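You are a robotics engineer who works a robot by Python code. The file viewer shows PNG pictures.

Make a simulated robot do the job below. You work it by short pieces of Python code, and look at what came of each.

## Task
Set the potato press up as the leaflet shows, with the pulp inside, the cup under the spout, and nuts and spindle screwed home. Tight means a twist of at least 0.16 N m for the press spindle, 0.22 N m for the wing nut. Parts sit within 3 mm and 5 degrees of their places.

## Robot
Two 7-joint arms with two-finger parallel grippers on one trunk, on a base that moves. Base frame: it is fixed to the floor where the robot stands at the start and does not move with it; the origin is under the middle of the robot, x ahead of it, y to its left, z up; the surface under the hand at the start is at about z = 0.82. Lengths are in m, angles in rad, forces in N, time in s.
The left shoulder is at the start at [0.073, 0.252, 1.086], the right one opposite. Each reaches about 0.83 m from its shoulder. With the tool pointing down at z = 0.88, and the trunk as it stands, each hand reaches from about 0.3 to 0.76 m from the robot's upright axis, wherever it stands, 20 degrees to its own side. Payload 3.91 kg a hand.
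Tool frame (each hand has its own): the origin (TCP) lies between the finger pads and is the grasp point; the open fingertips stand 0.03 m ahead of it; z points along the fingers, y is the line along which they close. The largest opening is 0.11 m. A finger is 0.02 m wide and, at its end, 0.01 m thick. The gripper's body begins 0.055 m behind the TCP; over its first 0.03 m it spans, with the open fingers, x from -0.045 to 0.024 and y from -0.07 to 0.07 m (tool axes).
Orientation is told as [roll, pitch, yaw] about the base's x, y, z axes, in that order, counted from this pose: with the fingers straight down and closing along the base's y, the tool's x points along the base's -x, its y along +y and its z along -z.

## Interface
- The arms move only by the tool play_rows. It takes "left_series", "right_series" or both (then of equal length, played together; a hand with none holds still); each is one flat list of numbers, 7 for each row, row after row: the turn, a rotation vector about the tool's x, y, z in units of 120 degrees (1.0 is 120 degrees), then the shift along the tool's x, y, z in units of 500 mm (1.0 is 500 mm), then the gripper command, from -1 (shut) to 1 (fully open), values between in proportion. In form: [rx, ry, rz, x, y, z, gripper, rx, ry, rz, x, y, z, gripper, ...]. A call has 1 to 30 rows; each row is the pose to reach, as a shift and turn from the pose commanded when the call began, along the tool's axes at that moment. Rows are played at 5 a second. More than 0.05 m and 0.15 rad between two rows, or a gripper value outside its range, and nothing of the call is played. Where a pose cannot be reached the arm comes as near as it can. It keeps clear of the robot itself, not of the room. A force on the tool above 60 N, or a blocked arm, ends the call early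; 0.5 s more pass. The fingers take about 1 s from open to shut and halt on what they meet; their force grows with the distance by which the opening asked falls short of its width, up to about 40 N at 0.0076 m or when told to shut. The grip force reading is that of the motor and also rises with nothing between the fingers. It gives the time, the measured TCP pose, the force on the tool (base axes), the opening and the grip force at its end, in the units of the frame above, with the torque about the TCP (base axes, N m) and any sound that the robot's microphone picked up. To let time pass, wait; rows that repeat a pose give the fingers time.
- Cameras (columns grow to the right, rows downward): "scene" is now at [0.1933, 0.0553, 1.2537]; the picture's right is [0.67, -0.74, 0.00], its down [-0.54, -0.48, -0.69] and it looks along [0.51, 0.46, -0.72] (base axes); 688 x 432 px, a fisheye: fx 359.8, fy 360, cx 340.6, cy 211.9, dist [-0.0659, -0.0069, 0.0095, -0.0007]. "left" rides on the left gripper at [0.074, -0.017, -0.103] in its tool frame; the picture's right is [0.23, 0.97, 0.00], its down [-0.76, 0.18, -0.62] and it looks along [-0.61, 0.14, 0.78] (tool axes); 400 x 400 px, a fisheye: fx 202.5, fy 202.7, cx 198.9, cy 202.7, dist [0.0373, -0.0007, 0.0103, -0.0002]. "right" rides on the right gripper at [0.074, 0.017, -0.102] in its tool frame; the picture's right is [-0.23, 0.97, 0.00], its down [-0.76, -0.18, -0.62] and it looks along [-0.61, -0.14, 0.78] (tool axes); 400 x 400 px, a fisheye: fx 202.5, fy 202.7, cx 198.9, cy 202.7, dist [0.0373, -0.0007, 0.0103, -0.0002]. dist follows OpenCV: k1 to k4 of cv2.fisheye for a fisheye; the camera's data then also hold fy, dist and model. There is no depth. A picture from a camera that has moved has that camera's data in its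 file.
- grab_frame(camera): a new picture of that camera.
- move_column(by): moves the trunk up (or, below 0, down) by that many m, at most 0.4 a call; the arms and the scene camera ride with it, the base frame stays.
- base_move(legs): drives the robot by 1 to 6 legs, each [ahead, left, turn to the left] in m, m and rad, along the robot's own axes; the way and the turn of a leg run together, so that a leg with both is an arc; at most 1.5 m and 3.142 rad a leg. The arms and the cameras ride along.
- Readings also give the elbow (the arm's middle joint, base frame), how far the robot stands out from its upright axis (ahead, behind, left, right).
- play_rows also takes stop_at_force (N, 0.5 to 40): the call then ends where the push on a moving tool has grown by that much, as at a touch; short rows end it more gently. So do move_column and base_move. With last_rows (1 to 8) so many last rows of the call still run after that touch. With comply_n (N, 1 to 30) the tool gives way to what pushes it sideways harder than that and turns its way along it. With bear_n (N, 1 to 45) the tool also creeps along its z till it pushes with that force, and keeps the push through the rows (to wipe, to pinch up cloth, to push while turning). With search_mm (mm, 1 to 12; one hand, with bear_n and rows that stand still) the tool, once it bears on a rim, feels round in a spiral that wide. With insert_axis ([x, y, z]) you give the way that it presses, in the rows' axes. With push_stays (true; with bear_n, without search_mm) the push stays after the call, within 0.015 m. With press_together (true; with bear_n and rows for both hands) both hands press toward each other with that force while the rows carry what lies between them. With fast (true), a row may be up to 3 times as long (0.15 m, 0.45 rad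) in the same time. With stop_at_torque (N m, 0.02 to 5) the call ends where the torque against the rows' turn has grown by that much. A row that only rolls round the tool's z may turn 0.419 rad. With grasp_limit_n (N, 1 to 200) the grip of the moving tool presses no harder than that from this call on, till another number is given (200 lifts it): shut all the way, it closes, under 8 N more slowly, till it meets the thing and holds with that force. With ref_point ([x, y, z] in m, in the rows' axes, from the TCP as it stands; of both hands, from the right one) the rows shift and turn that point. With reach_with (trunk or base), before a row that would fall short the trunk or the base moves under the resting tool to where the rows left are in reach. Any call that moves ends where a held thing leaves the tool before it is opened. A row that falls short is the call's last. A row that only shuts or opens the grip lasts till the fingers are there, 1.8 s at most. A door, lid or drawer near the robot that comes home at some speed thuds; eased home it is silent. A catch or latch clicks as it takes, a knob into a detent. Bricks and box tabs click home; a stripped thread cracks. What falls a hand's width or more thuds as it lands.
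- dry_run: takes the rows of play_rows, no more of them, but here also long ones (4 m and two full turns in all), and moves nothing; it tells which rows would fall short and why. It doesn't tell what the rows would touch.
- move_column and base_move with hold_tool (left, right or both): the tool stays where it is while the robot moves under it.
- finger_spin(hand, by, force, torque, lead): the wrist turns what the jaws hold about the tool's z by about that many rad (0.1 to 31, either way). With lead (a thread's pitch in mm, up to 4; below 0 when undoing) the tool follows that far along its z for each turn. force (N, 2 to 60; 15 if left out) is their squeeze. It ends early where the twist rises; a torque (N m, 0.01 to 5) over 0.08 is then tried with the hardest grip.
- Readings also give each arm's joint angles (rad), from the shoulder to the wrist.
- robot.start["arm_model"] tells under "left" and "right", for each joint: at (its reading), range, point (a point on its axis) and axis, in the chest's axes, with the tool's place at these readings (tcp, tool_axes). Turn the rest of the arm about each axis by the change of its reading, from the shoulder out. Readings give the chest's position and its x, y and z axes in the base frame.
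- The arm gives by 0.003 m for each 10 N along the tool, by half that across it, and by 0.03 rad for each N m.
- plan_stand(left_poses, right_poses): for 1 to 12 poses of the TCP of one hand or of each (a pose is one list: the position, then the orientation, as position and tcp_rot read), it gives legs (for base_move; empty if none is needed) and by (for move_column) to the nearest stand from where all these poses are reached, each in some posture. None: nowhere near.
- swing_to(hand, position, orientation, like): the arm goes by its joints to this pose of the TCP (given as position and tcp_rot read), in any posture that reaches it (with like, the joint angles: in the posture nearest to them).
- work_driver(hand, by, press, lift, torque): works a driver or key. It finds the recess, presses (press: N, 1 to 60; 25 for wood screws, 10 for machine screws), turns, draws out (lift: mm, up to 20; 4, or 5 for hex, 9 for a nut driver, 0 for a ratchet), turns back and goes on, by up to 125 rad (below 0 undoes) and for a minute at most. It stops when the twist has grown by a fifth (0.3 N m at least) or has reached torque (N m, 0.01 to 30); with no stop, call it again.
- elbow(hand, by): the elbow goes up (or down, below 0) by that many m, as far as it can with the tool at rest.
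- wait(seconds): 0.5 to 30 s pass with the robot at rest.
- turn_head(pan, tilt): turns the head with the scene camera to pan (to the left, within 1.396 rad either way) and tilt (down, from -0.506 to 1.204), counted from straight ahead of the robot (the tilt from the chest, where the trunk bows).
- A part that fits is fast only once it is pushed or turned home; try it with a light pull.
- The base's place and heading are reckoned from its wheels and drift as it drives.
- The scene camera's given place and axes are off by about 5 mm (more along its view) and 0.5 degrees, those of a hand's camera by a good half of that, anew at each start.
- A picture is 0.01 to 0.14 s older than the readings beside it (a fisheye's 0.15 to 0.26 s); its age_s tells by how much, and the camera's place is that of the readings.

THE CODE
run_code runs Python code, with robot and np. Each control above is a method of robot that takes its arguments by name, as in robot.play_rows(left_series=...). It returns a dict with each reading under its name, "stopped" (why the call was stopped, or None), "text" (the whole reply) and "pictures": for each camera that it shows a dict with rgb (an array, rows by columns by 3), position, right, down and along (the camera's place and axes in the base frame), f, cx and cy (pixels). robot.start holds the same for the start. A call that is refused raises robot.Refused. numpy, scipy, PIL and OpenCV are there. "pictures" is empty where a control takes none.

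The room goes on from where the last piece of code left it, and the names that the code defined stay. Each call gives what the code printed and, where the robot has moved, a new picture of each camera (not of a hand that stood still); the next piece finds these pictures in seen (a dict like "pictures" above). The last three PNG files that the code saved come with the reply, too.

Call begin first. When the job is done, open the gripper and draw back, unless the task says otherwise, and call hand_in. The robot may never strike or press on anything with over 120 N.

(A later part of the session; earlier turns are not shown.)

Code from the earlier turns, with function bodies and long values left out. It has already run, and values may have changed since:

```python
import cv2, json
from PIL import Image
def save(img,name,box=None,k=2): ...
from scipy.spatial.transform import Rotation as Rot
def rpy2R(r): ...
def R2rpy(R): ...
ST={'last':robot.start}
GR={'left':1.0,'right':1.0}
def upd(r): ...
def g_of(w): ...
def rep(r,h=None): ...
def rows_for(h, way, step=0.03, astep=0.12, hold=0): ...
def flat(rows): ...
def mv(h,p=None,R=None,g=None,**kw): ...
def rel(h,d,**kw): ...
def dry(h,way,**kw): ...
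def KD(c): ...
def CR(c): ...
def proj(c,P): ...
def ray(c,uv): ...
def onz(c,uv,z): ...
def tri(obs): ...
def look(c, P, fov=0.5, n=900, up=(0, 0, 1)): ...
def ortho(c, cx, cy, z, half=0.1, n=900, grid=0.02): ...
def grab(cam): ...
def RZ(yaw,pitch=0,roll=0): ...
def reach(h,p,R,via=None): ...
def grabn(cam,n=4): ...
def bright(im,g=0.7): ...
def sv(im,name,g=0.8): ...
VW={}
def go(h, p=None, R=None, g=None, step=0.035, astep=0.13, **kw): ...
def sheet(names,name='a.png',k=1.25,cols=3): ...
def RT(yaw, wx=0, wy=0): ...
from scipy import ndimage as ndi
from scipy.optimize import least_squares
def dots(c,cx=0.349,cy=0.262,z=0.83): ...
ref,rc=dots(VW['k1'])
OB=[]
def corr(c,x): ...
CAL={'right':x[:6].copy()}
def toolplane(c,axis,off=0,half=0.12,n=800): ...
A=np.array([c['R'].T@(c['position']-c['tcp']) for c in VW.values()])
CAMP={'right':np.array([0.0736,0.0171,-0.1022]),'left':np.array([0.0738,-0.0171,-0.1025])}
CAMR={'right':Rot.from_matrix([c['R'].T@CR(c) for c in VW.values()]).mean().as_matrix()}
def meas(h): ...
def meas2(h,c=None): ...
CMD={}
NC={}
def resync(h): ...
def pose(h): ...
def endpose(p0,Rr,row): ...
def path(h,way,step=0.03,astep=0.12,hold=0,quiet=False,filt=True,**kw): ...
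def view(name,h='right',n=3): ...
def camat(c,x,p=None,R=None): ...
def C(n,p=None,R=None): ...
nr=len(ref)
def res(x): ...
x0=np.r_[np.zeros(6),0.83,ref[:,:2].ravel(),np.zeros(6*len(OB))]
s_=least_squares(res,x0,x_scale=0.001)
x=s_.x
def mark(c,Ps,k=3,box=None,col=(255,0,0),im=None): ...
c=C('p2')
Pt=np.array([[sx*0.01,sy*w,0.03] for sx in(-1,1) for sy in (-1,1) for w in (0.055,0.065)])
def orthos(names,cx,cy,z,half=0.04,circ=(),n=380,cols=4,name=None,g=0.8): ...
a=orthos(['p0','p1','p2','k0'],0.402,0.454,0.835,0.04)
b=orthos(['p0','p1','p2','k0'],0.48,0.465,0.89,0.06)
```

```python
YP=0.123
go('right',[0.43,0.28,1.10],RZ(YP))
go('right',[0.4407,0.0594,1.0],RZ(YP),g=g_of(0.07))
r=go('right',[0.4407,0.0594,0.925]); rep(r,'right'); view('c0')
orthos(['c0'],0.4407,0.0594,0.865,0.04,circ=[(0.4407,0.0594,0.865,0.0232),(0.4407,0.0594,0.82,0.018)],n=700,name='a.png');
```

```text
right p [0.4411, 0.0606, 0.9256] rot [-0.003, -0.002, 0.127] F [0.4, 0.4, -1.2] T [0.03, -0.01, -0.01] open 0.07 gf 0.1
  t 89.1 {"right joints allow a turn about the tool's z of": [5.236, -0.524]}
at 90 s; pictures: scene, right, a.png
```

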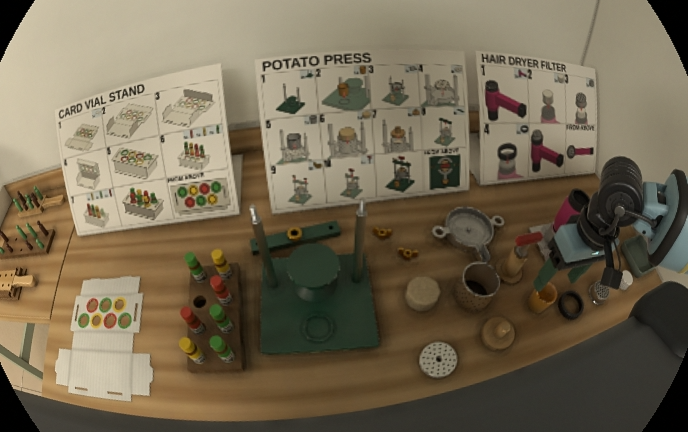

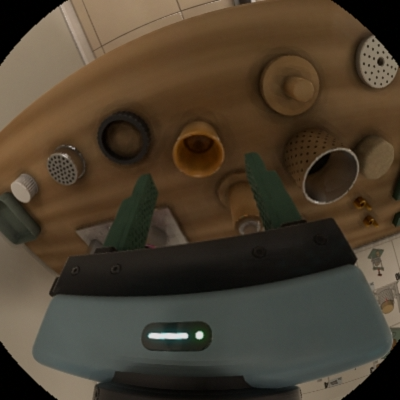

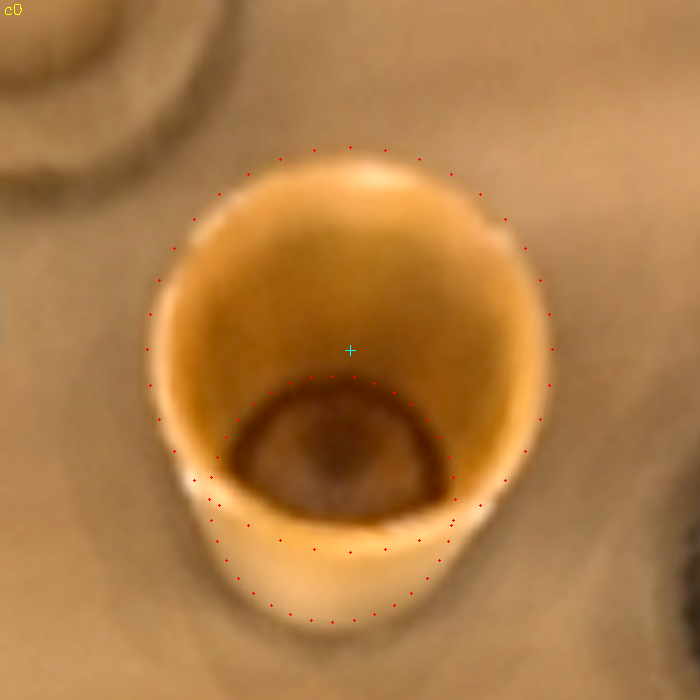

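```python
def grip(h,g,lim=None,n=1,**kw):
    if lim is not None: kw['grasp_limit_n']=lim
    return mv(h,None,None,g,hold=n-1,filt=False,**kw)
r=mv('right',[0.4400,0.0594,0.872],step=0.015,stop_at_force=5)
r=grip('right',-1,12,n=3)
view('c1')
r=rel('right',[0,0,0.04],step=0.01)
c=view('c2')
orthos(['c2'],c['tcp'][0],c['tcp'][1],c['tcp'][2]-0.007,0.04,circ=[(c['tcp'][0],c['tcp'][1],c['tcp'][2]-0.007,0.023),(c['tcp'][0],c['tcp'][1],c['tcp'][2]-0.052,0.0185)],n=700,name='a.png');
```

```text
right p [0.4386, 0.06, 0.8718] rot [-0.003, -0.002, 0.127] F [0.2, -0.3, -0.9] T [0.0, 0.0, 0.01] open 0.07 gf 0.0
  t 92.1 {"right joints allow a turn about the tool's z of": [5.236, -0.524]}
  cmd [0.44   0.0595 0.872 ] [-0.001 -0.001  0.125]
right p [0.4386, 0.0601, 0.8717] rot [-0.003, -0.002, 0.127] F [-0.1, -0.1, 0.5] T [0.03, 0.02, 0.0] open 0.044 gf 10.8
  t 94.6 {"right joints allow a turn about the tool's z of": [5.236, -0.524]}
  cmd [0.44   0.0595 0.872 ] [-0.001 -0.001  0.125]
right p [0.4404, 0.0611, 0.9127] rot [-0.003, -0.003, 0.128] F [0.2, -0.5, -0.7] T [0.0, 0.01, 0.05] open 0.044 gf 11.3
  t 96.4 {"right joints allow a turn about the tool's z of": [5.236, -0.524]}
  cmd [0.4399 0.0597 0.9121] [-0.001 -0.002  0.125]
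at 97 s; pictures: scene, right, a.png
```

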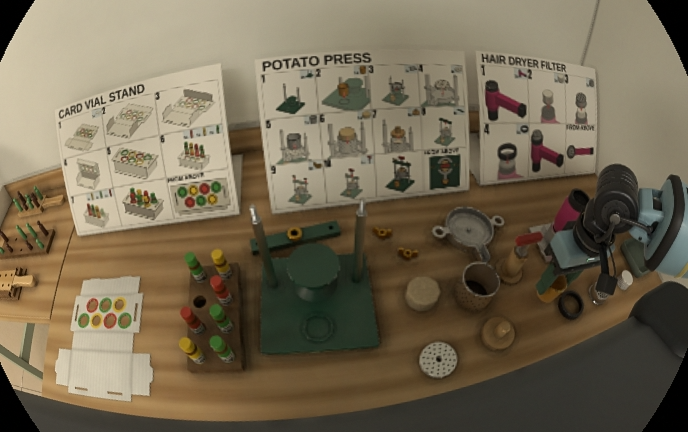

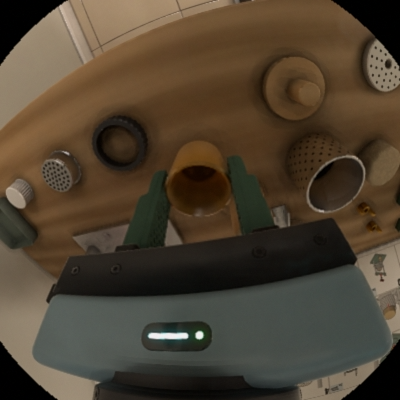

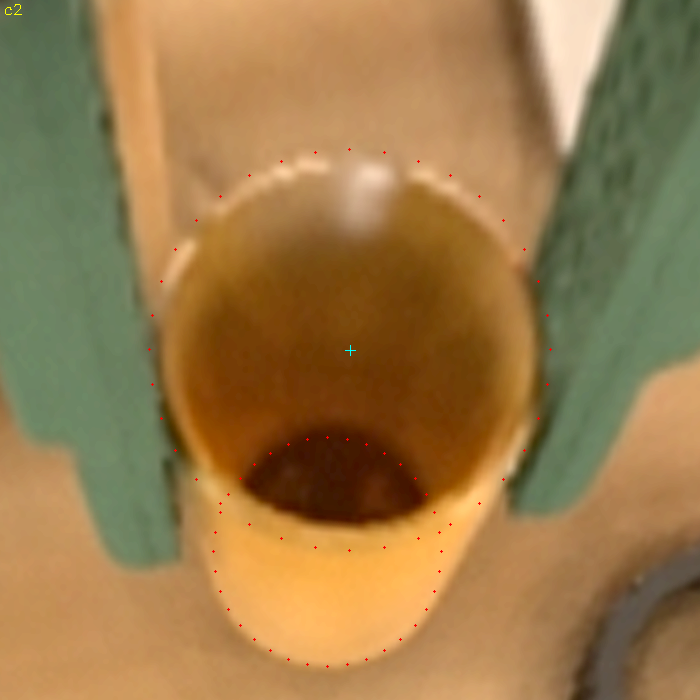

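```python
go('right',[0.43,0.0594,0.985]); go('right',[0.395,0.30,0.985]); go('right',[0.3985,0.449,0.985])
go('right',[0.3985,0.449,0.96]); view('r0')
r=go('right',[0.3985,0.449,0.93]); view('r1'); rep(r,'right')
orthos(['r0','r1'],0.3987,0.449,0.835,0.04,circ=[(0.3987,0.449,0.835,0.0195),(0.3987,0.449,0.835,0.0235)],n=700,name='a.png');
```

```text
right p [0.3997, 0.4476, 0.9308] rot [0.003, 0.004, 0.126] F [0.2, -0.1, -0.4] T [0.0, -0.02, 0.03] open 0.044 gf 11.4
  t 103.1 {"right joints allow a turn about the tool's z of": [4.538, -1.571]}
at 104 s; pictures: scene, right, a.png
```

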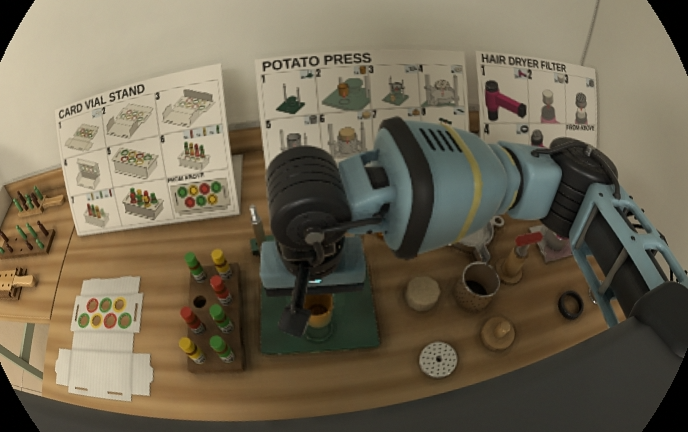

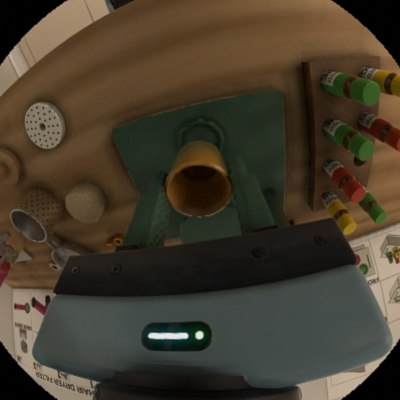

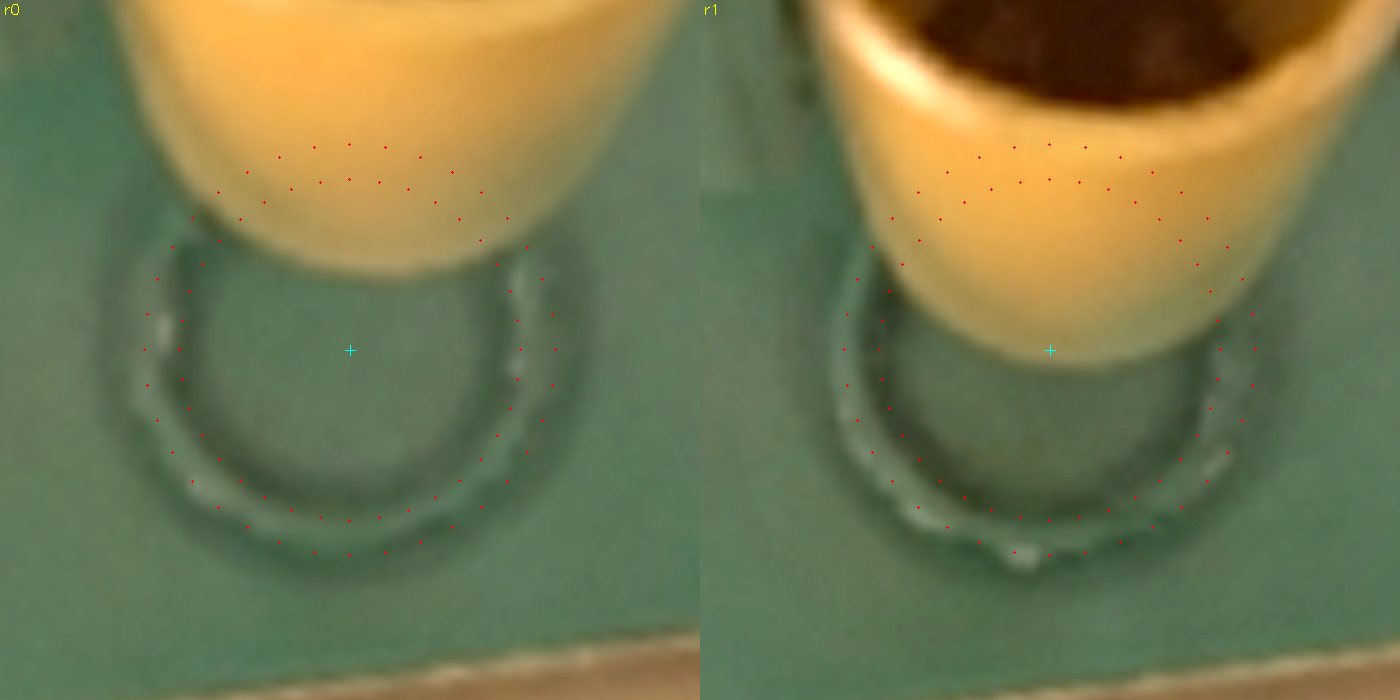

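```python
go('right',[0.3985,0.450,0.897]); c=view('r2')
a=orthos(['r2'],0.3987,0.45,0.835,0.04,circ=[(0.3987,0.45,0.835,0.0195),(0.3987,0.45,0.835,0.0235)],n=700)
r=mv('right',pose('right')[0]*[1,1,0]+[0,0,0.874],step=0.002,stop_at_force=3)
c=view('r3')
b=orthos(['r3'],0.3987,0.45,0.835,0.04,circ=[(0.3987,0.45,0.835,0.0195),(0.3987,0.45,0.835,0.0235)],n=700)
Image.fromarray(np.hstack([a,b])).save('a.png'); rep(ST['last'],'right')
```

```text
right p [0.3983, 0.4506, 0.8874] rot [0.003, 0.004, 0.126] F [0.7, 0.1, 0.8] T [-0.04, 0.02, 0.0] open 0.044 gf 11.3
  t 106.5 {'stopped': "stopped in row 7 (right hand): the force on the tool changed by as much as was asked; the commanded pose now lies on the row's line, as far along as the tool got", "right joints allow a turn about the tool's z of": [4.538, -1.571], 'stopped in row 7 (right hand)': "the force on the tool changed by as much as was asked; the commanded pose now lies on the row's line, as far along as the tool got"}
  cmd [0.3987 0.4498 0.8874] [0.003 0.003 0.126]
right p [0.3995, 0.4496, 0.8886] rot [0.003, 0.003, 0.126] F [-0.1, 0.2, -0.2] T [0.01, 0.01, 0.0] open 0.044 gf 10.6
  t 107.0 {}
at 107 s; pictures: scene, right, a.png
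```

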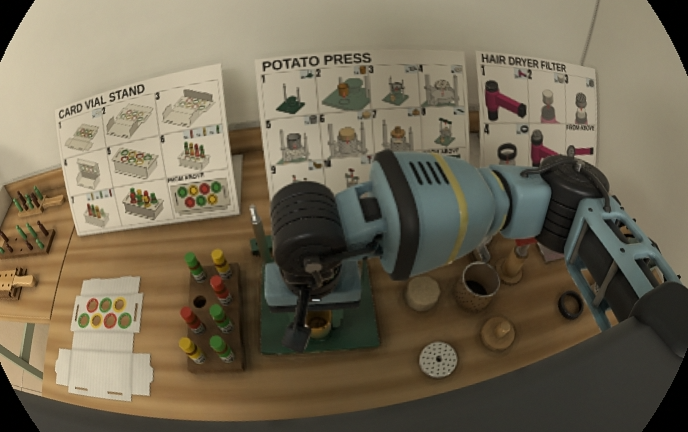

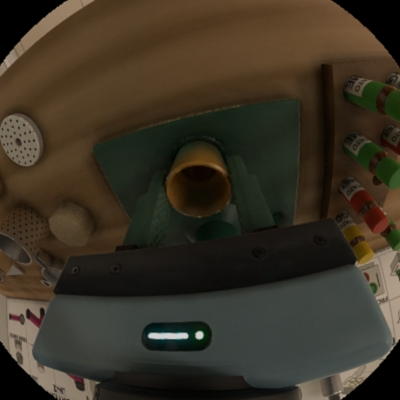

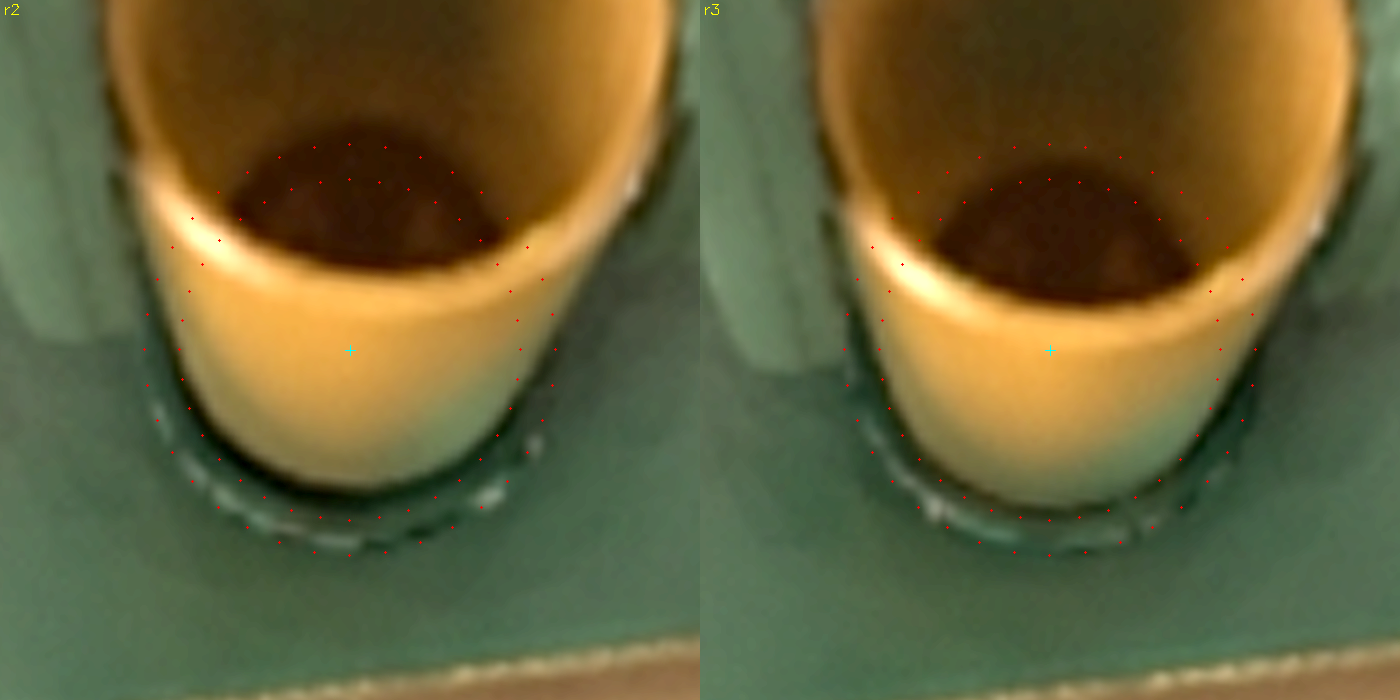

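```python
a=orthos(['k1','k3','k5','k7','k6','r3','r0','p2'],0.372,0.368,0.835,0.02,name='a.png')
```

```text
at 107 s; pictures: a.png
```

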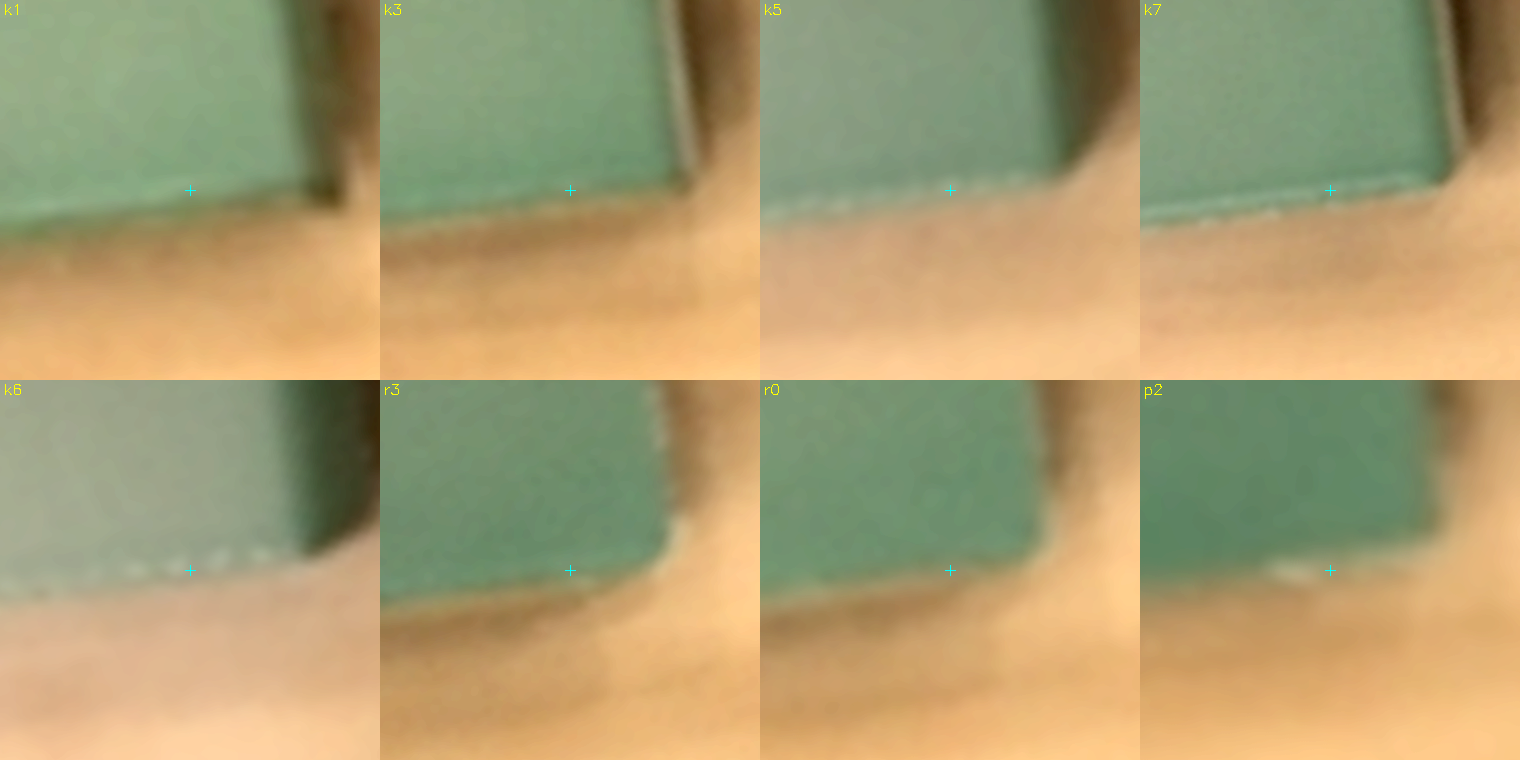

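```python
r=rel('right',[0,0,-0.0005],filt=False)
r=grip('right',g_of(0.066),n=2)
go('right',[0.395,0.45,0.99],step=0.02); view('r4')
a=orthos(['r4'],0.3987,0.45,0.88,0.04,circ=[(0.3987,0.45,0.88,0.023)],n=500,name='a.png')
orthos(['t0','t1','t2'],0.617,0.172,0.84,0.095,n=520,name='b.png');
```

```text
right p [0.3995, 0.4496, 0.8886] rot [0.003, 0.003, 0.126] F [-1.2, 0.6, -0.2] T [0.01, 0.0, 0.02] open 0.044 gf 11.3
  t 107.2 {"right joints allow a turn about the tool's z of": [4.538, -1.571]}
  cmd [0.3987 0.4498 0.8869] [0.003 0.003 0.126]
right p [0.3995, 0.4496, 0.8886] rot [0.003, 0.003, 0.126] F [0.1, -0.4, -0.6] T [0.0, 0.0, 0.01] open 0.0662 gf 0.1
  t 108.0 {"right joints allow a turn about the tool's z of": [4.538, -1.571]}
  cmd [0.3987 0.4498 0.8869] [0.003 0.003 0.126]
at 110 s; pictures: scene, right, a.png, b.png
```

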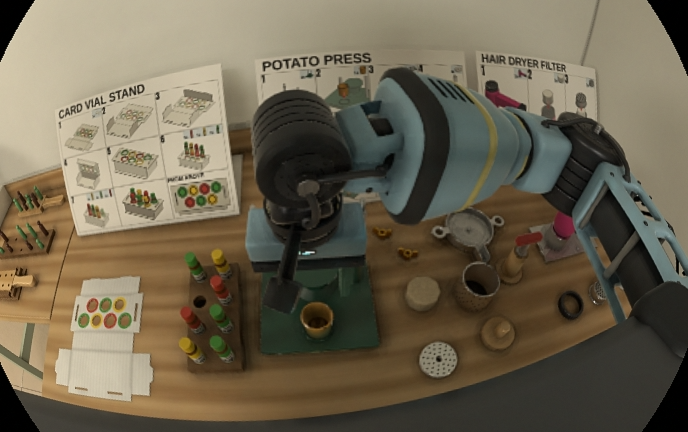

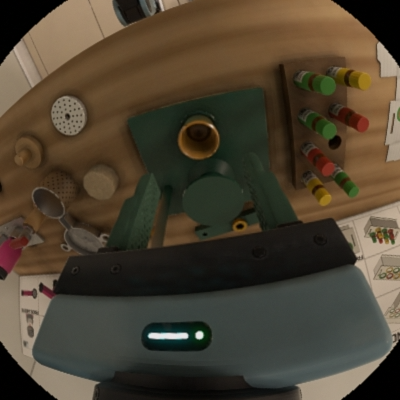

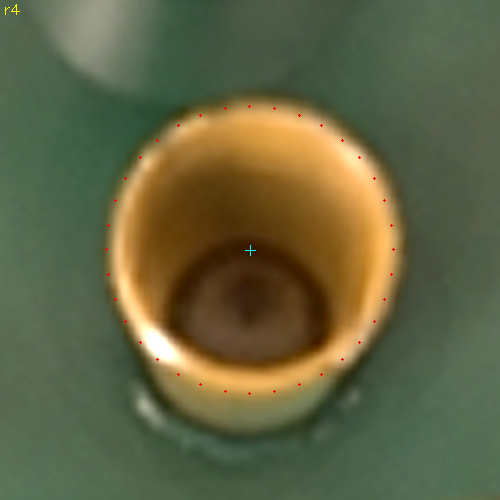

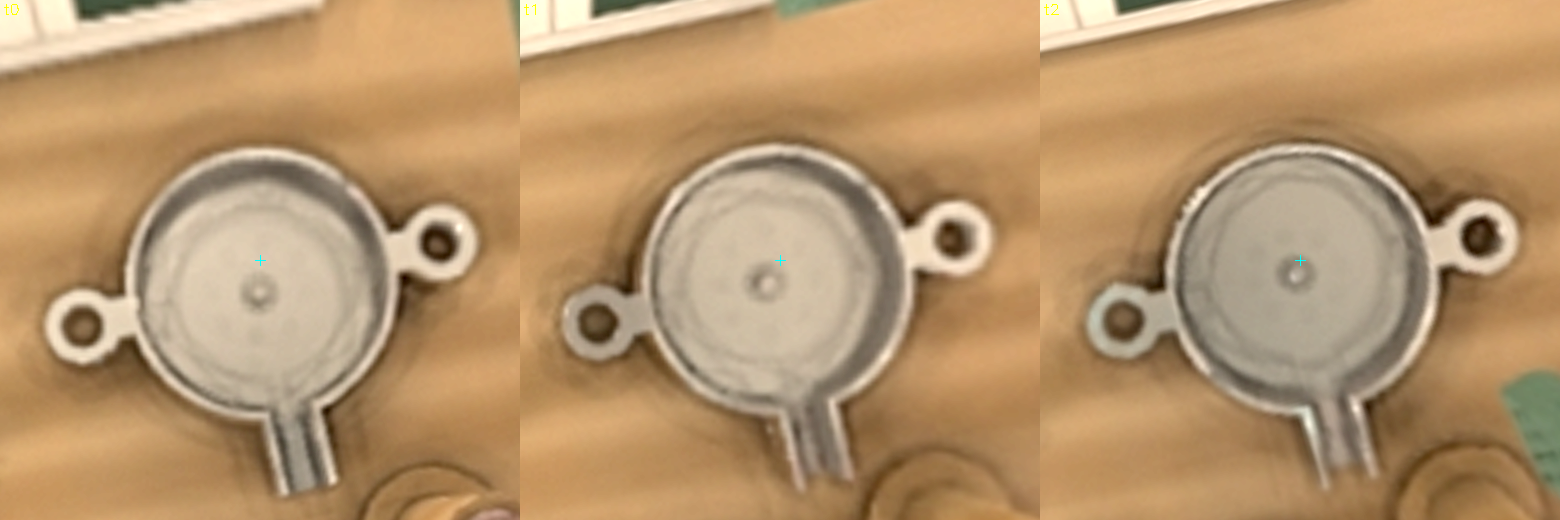

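```python
go('right',[0.385,0.45,1.09]); go('right',[0.45,0.26,1.09],g=1.0)
TY=0.228; TH=-2.29
go('right',[0.6095,0.1715,1.02],RZ(TY+TH))
go('right',[0.6095,0.1715,0.95]); view('t3')
r=go('right',[0.6095,0.1715,0.895]); view('t4'); rep(r,'right')
def traycirc(cx,cy,yaw,z,s=0.0675):
    u=np.array([-np.sin(yaw),np.cos(yaw)])
    return [(cx,cy,z,0.05)]+[(cx+k*s*u[0],cy+k*s*u[1],z,rr) for k in(-1,1) for rr in (0.007,0.0138)]
orthos(['t3','t4'],0.6095,0.1715,0.84,0.09,n=780,circ=traycirc(0.6095,0.1715,TY,0.84),name='b.png');
```

```text
right p [0.6073, 0.174, 0.8959] rot [0.002, -0.007, -2.063] F [-0.8, 0.4, -0.6] T [0.02, 0.01, -0.01] open 0.11 gf 0.1
  t 119.4 {"right joints allow a turn about the tool's z of": [3.142, -2.793]}
at 120 s; pictures: scene, right, b.png
```

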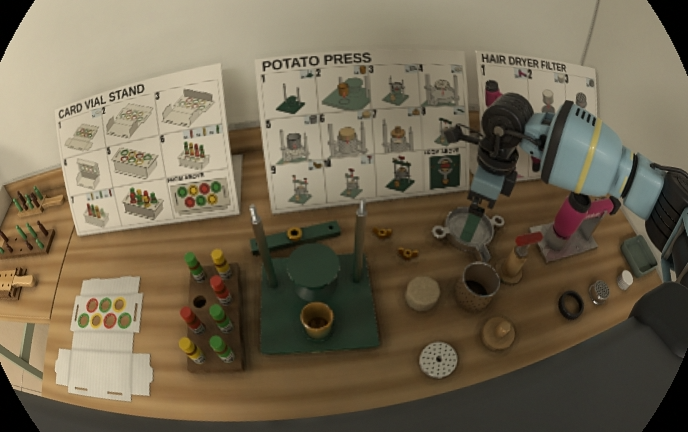

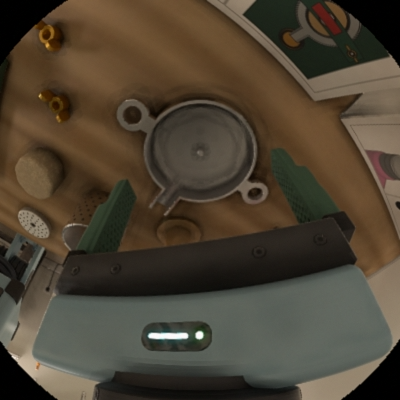

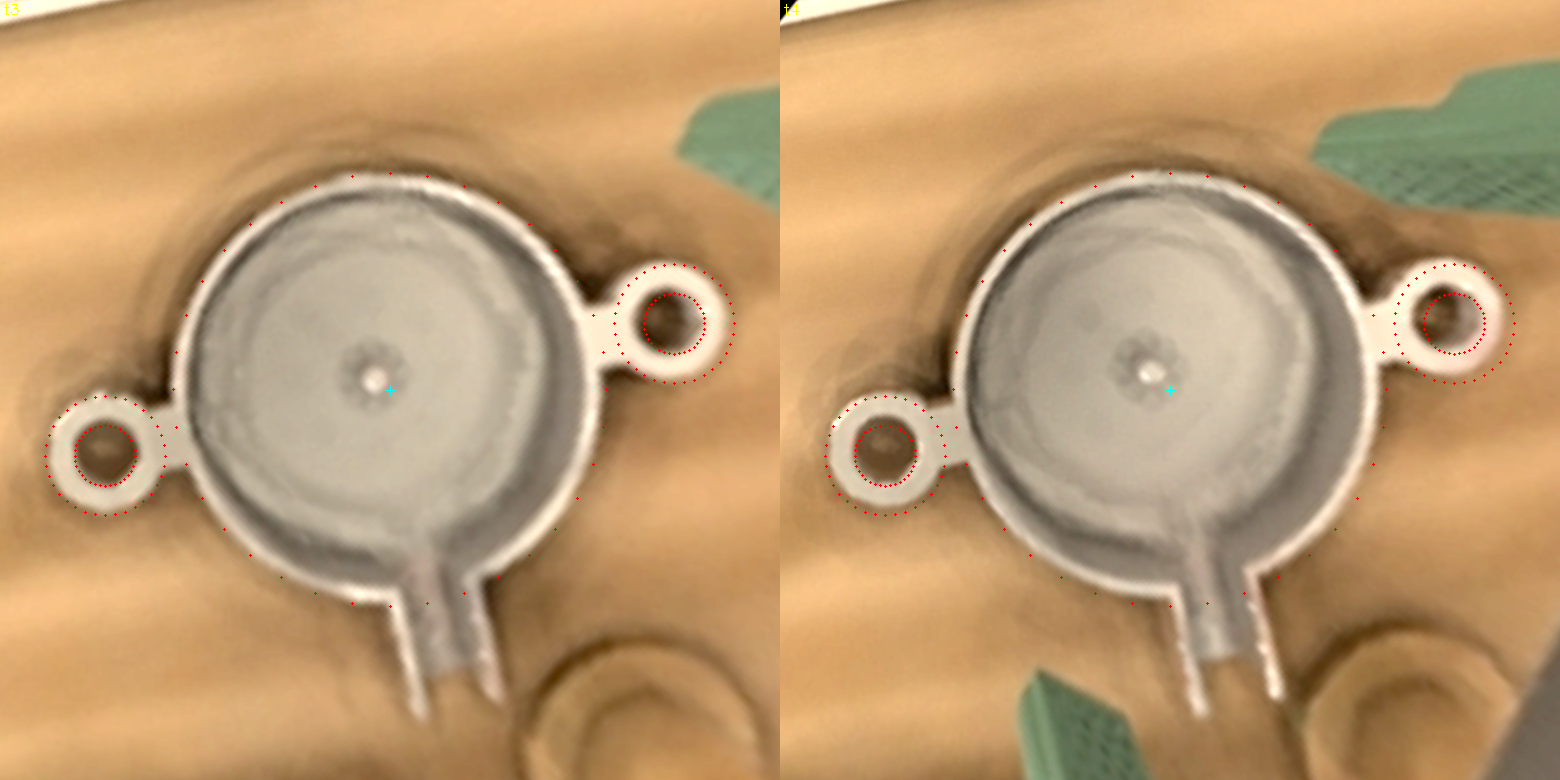

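```python
def samp(c,P,gray=None):
    uv=proj(c,P); g=c['rgb'].astype(float).mean(2) if gray is None else gray
    return ndi.map_coordinates(g,[uv[...,1],uv[...,0]],order=1,mode='nearest')
def ringfit(c,cx,cy,z,edges,rng=0.004,ang=None,gray=None,d=0.0007):
    # edges: list of (r,sign); sign=+1 brighter outward. returns best centre on plane z
    t=np.linspace(0,2*np.pi,48,endpoint=False) if ang is None else np.asarray(ang); U=np.c_[np.cos(t),np.sin(t),0*t]
    g=ndi.gaussian_filter(c['rgb'].astype(float).mean(2) if gray is None else gray,0.5)
    best=np.array([cx,cy,z])
    for R_,n in ((rng,17),(rng/6,9)):
        u=np.linspace(-R_,R_,n); X,Y=np.meshgrid(u,u); Cc=best+np.c_[X.ravel(),Y.ravel(),0*X.ravel()]; sc=0
        for r_,s_ in edges:
            df=samp(c,Cc[:,None]+U*(r_+d),g)-samp(c,Cc[:,None]+U*(r_-d),g)
            sc=sc+(np.abs(df) if s_==0 else s_*df).mean(1)
        best=Cc[np.argmax(sc)]
    return best
def multi(names,cx,cy,z,edges,**kw):
    obs=[]
    for n_ in names:
        c=C(n_); b=ringfit(c,cx,cy,z,edges,**kw); obs.append((c,proj(c,b)))
    P,e=tri(obs); print(P.round(4),e); return P
u=np.array([-np.sin(TY),np.cos(TY)])
EL=multi(['t0','t1','t2','t3','t4'],*(np.array([0.6095,0.1715])+0.0675*u),0.838,[(0.0073,1),(0.0136,-1)])
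ER=multi(['t0','t1','t2','t3','t4'],*(np.array([0.6095,0.1715])-0.0675*u),0.838,[(0.0073,1),(0.0136,-1)])
print((EL+ER)/2,np.linalg.norm(EL-ER),np.arctan2(*(EL-ER)[:2]*[-1,1]))
TC=(EL+ER)/2; TY=np.arctan2(*(EL-ER)[:2]*[-1,1])
orthos(['t0','t2','t3','t4'],TC[0],TC[1],TC[2],0.085,n=700,cols=2,circ=traycirc(TC[0],TC[1],TY,TC[2],np.linalg.norm(EL-ER)/2),name='b.png');
print(pose('right')[0],VW['t4']['tcp'])
```

```text
[0.5937 0.2373 0.8351] [[-0.3, -0.1], [-0.1, 0.4], [-0.5, -0.4], [-0.0, -0.2], [-0.2, 0.3]]
[0.625  0.1048 0.8354] [[-0.1, -0.0], [-0.1, 0.3], [-0.5, -0.4], [0.4, 0.1], [-0.4, 0.0]]
[0.60938376 0.1710631  0.83525315] 0.1361586312331012 0.23177803373099862
[0.60921663 0.17179076 0.89525873] [0.60870707 0.17228885 0.89560105]
at 120 s; pictures: b.png
```

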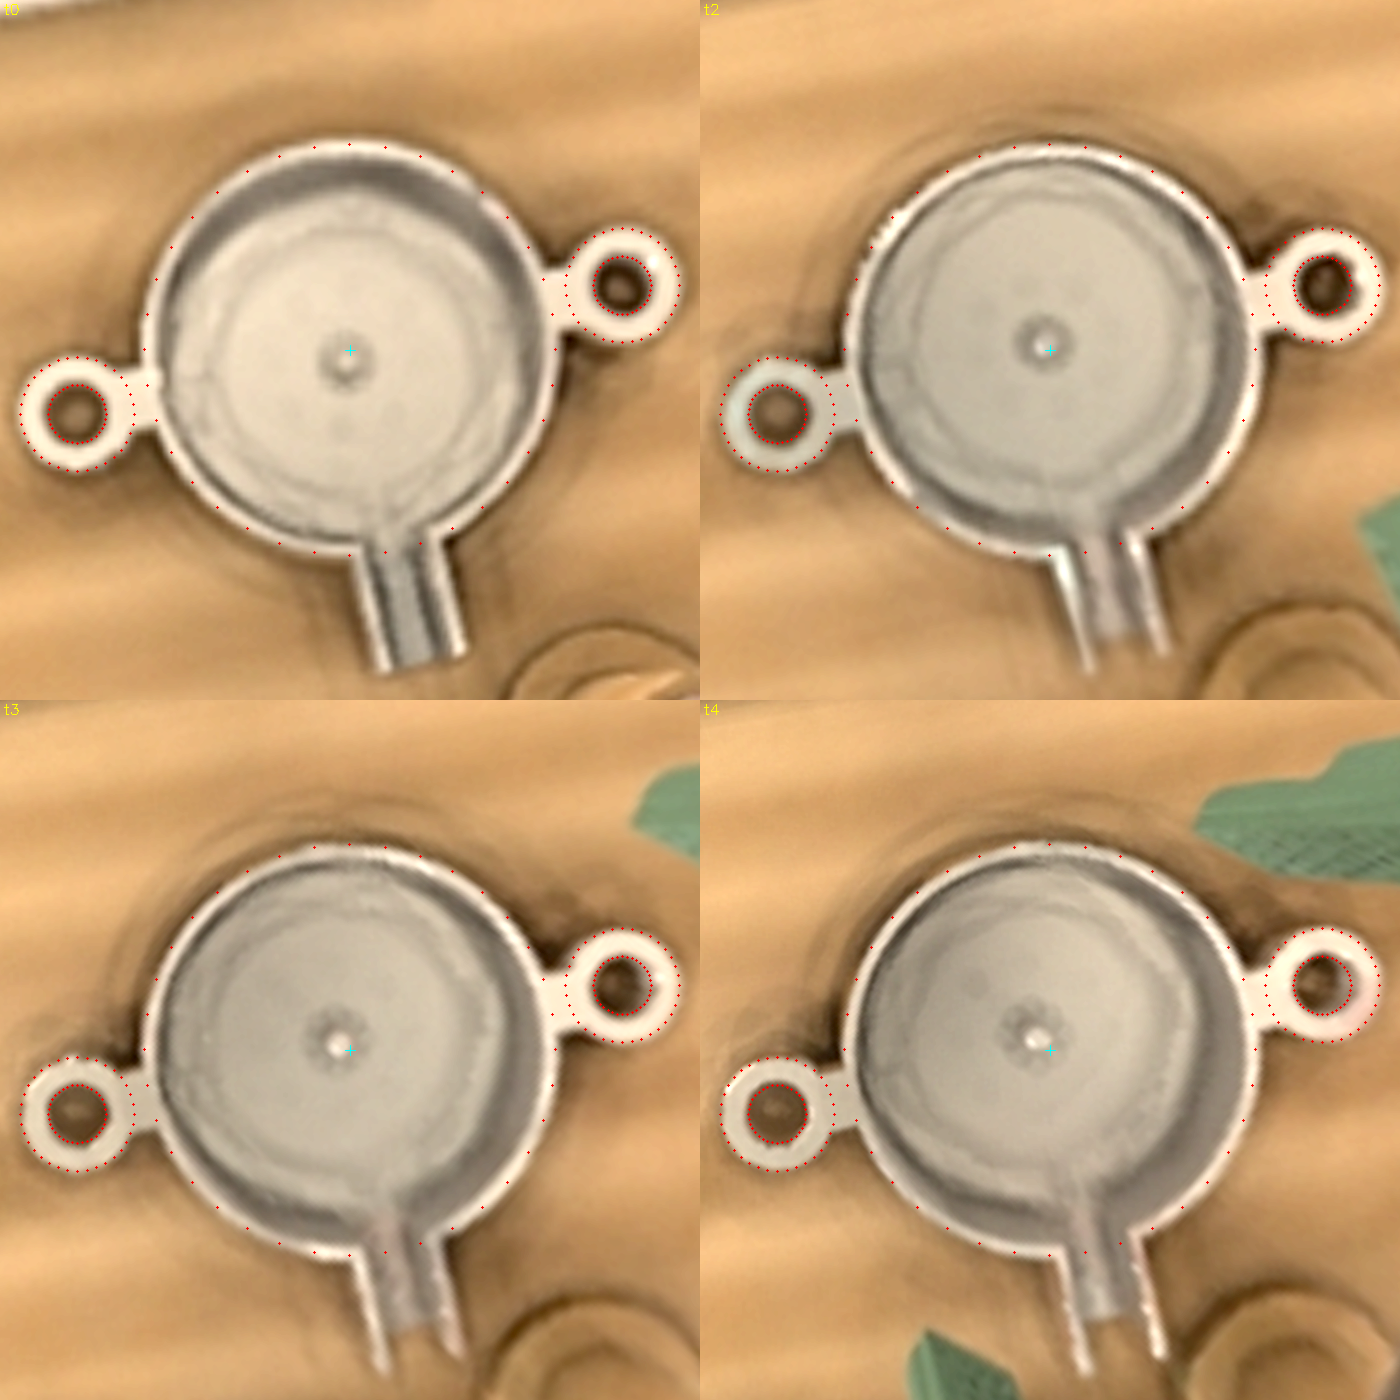

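```python
r=mv('right',[TC[0],TC[1],0.875],RZ(TY+TH),step=0.01)
r=mv('right',[TC[0],TC[1],0.858],step=0.004,stop_at_force=3)
c=view('t5')
if not r['stopped']:
    pc=pose('right')
    r=mv('right',[pc[0][0],pc[0][1],0.845],step=0.001,stop_at_force=3)
    print(meas2('right')[0])
save(bright(grab('right')['rgb']),'a.png',k=2.5)
```

```text
right p [0.6091, 0.1721, 0.8753] rot [0.001, 0.002, -2.061] F [-0.5, 0.0, -0.4] T [0.03, 0.01, -0.03] open 0.11 gf 0.0
  t 120.8 {"right joints allow a turn about the tool's z of": [3.142, -2.793]}
  cmd [0.6094 0.1712 0.8751] [ 0.     0.    -2.059]
right p [0.6083, 0.1715, 0.8582] rot [0.001, 0.001, -2.061] F [-0.2, -0.5, 0.5] T [0.0, 0.01, 0.01] open 0.11 gf 0.1
  t 122.2 {"right joints allow a turn about the tool's z of": [3.142, -2.793]}
  cmd [0.6093 0.171  0.8581] [ 1.000e-03  0.000e+00 -2.059e+00]
right p [0.6092, 0.1712, 0.8506] rot [0.001, 0.001, -2.061] F [-0.3, 0.0, 0.4] T [0.02, 0.03, -0.01] open 0.11 gf 0.3
  t 125.8 {'stopped': "stopped in row 13 (right hand): the force on the tool changed by as much as was asked; the commanded pose now lies on the row's line, as far along as the tool got", "right joints allow a turn about the tool's z of": [3.142, -2.793], 'stopped in row 13 (right hand)': "the force on the tool changed by as much as was asked; the commanded pose now lies on the row's line, as far along as the tool got"}
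  cmd [0.6099 0.1711 0.8501] [ 1.000e-03  1.000e-03 -2.061e+00]
[0.60988525 0.17110072 0.85010059]
at 126 s; pictures: scene, right, a.png
```

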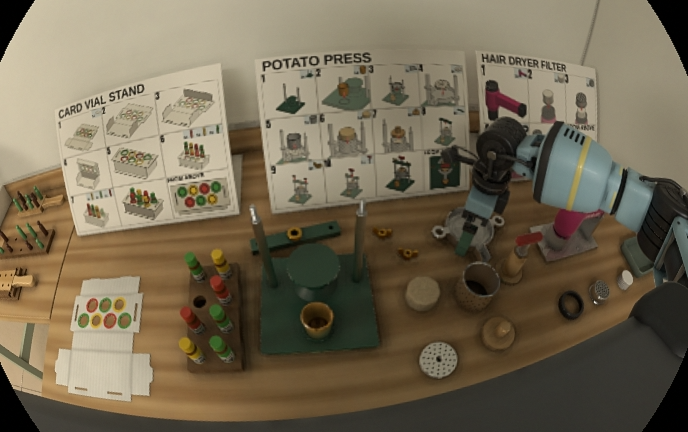

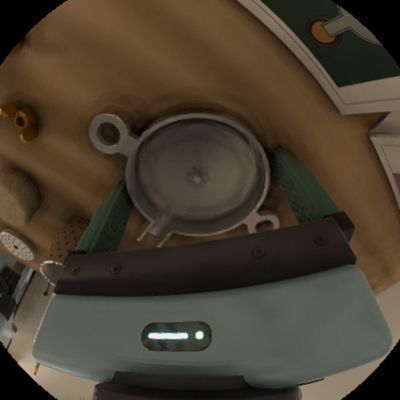

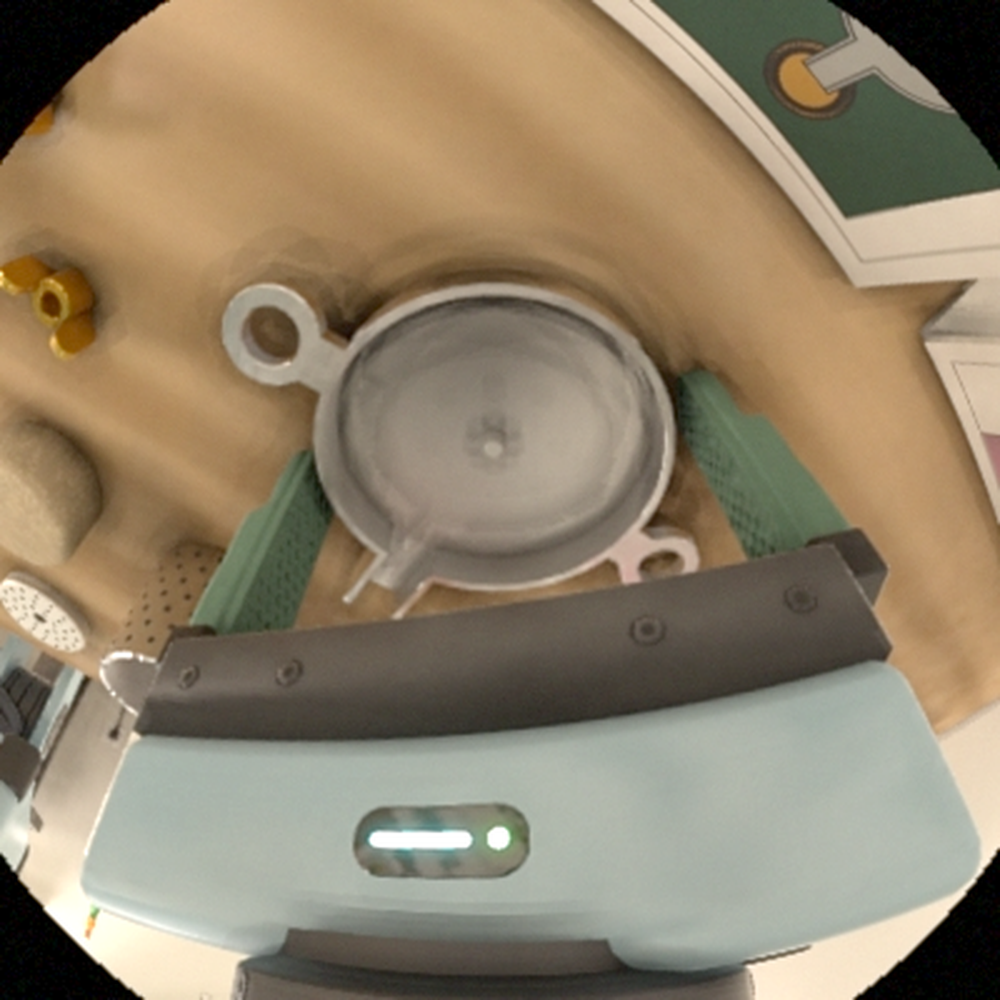

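```python
CMD['right']=(np.array([0.6093,0.1710,0.8503]),RZ(TY+TH)); NC['right']=4
_path0=path
def path(h,way,step=0.03,astep=0.12,hold=0,quiet=False,filt=True,**kw):
    p0,Ra=pose(h); n0=NC[h]
    r=_path0(h,way,step,astep,hold,True,filt,**kw)
    if r['stopped'] and 'as far along' in r['stopped'] and len(way)==1 and way[0][0] is not None and 'bear_n' not in kw and 'comply_n' not in kw:
        d=np.array(way[0][0])-p0; t=(CMD[h][0]-p0)@d/(d@d); Rb_=Ra if way[0][1] is None else Ra@Rot.from_rotvec(np.clip(t,0,1)*Rot.from_matrix(Ra.T@way[0][1]).as_rotvec()).as_matrix()
        CMD[h]=(p0+t*d,Rb_); NC[h]=min(n0,3)
    if not quiet: rep(r,h); print('  cmd',CMD[h][0].round(4),R2rpy(CMD[h][1]).round(3))
    return r
def rep(r,h=None):
    for hh in ([h] if h else ['left','right']):
        print(hh,'p',r[hh+'_position'],'rot',r[hh+'_tcp_rot'],'F',r[hh+'_contact_force'],'T',r[hh+'_torque'],'open',r[hh+'_opening'],'gf',r[hh+'_grasp_force'])
    ex={k:v for k,v in r.items() if not k.startswith(('left_','right_','stopped in','right joints allow','left joints allow')) and k not in ('text','pictures','time_s','trunk travel left (down, up)','robot x, y, heading','stands out','chest position','chest axes','head pan, tilt','arm_model') and v is not None}
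    if ex: print('  t',r.get('time_s'),ex)
rel('right',[0,0,0.0015],filt=False)
r=grip('right',-1,30,n=3)
r=rel('right',[0,0,0.03],step=0.005)
r=rel('right',[0,0,0.1],step=0.02)
c=view('t6'); rep(ST['last'],'right')
p,R=c['tcp'],c['R']; zz=p[2]-0.0165
u=np.array([-np.sin(TY),np.cos(TY)])
eL=ringfit(C('t6'),*(p[:2]+0.068*u),zz,[(0.0073,1),(0.0136,-1)]); print(eL-p)
orthos(['t6'],p[0],p[1],zz,0.09,n=1000,circ=traycirc(p[0],p[1],TY,zz,0.068),name='b.png');
```

```text
right p [0.6099, 0.172, 0.8502] rot [0.001, 0.001, -2.061] F [0.5, 0.1, -0.3] T [-0.01, 0.0, 0.0] open 0.11 gf 0.1
  cmd [0.6093 0.171  0.8518] [ 0.     0.    -2.058]
right p [0.6098, 0.1722, 0.8503] rot [-0.001, 0.001, -2.061] F [0.3, 1.0, 0.5] T [0.02, 0.01, 0.0] open 0.0989 gf 27.2
  cmd [0.6093 0.171  0.8518] [ 0.     0.    -2.058]
right p [0.6098, 0.1715, 0.8802] rot [0.001, 0.002, -2.061] F [0.1, -0.2, -1.9] T [0.02, 0.02, 0.02] open 0.0989 gf 27.4
  cmd [0.6096 0.1709 0.8815] [ 0.     0.    -2.059]
right p [0.6092, 0.1686, 0.9805] rot [-0.001, 0.001, -2.061] F [-0.2, 0.4, -4.0] T [-0.01, -0.03, 0.0] open 0.0989 gf 27.3
  cmd [0.6096 0.1709 0.9815] [ 0.     0.    -2.059]
right p [0.6095, 0.1687, 0.9805] rot [0.001, 0.002, -2.061] F [-0.4, -0.4, -2.9] T [0.02, -0.02, -0.01] open 0.0989 gf 27.3
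[-0.0164535   0.06668165 -0.0165    ]
at 131 s; pictures: scene, right, b.png
```

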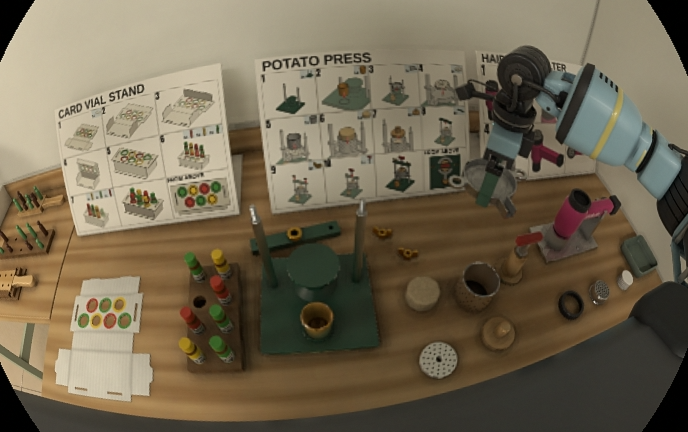

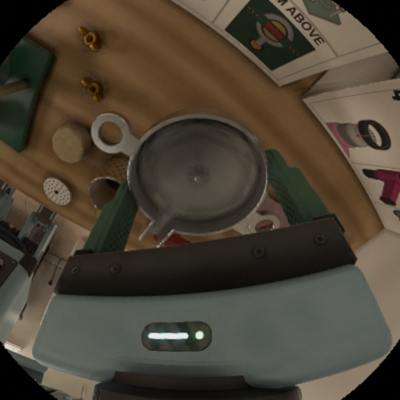

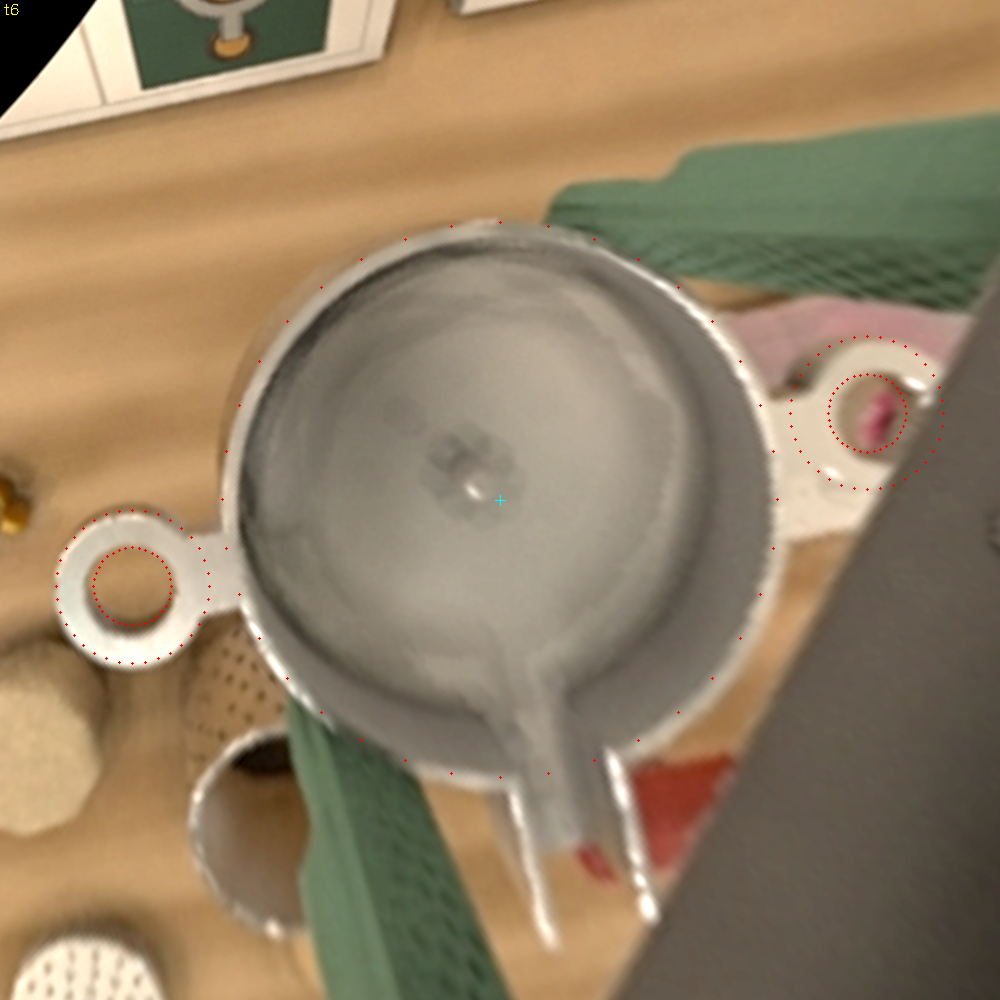

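```python
PC=np.array([0.4805,0.4594]); YP=0.123
go('right',[0.60,0.18,1.10]); go('right',[PC[0],PC[1]-0.0005,1.10],RZ(YP+TH))
c=view('t7')
r=go('right',[PC[0],PC[1]-0.0005,1.066],step=0.01); rep(r,'right')
c=view('t8'); sS=grabn('scene')
uP=np.array([-np.sin(YP),np.cos(YP)]); PL=PC+0.068*uP; PR=PC-0.068*uP
def postc(P): return [(P[0],P[1],1.025,0.003),(P[0],P[1],1.003,0.006)]
a=orthos(['t7','t8'],*PL,1.025,0.025,n=600,circ=postc(PL)); b=orthos(['t7','t8'],*PR,1.025,0.025,n=600,circ=postc(PR))
Image.fromarray(np.vstack([a,b])).save('a.png')
sv(look(sS,[PC[0],PC[1],1.04],fov=0.55,n=1100),'b.png')
```

```text
right p [0.4817, 0.4601, 1.0662] rot [0.005, 0.002, -2.167] F [-0.7, -0.2, -2.8] T [0.01, -0.02, 0.05] open 0.0989 gf 27.2
at 137 s; pictures: scene, right, a.png, b.png
```

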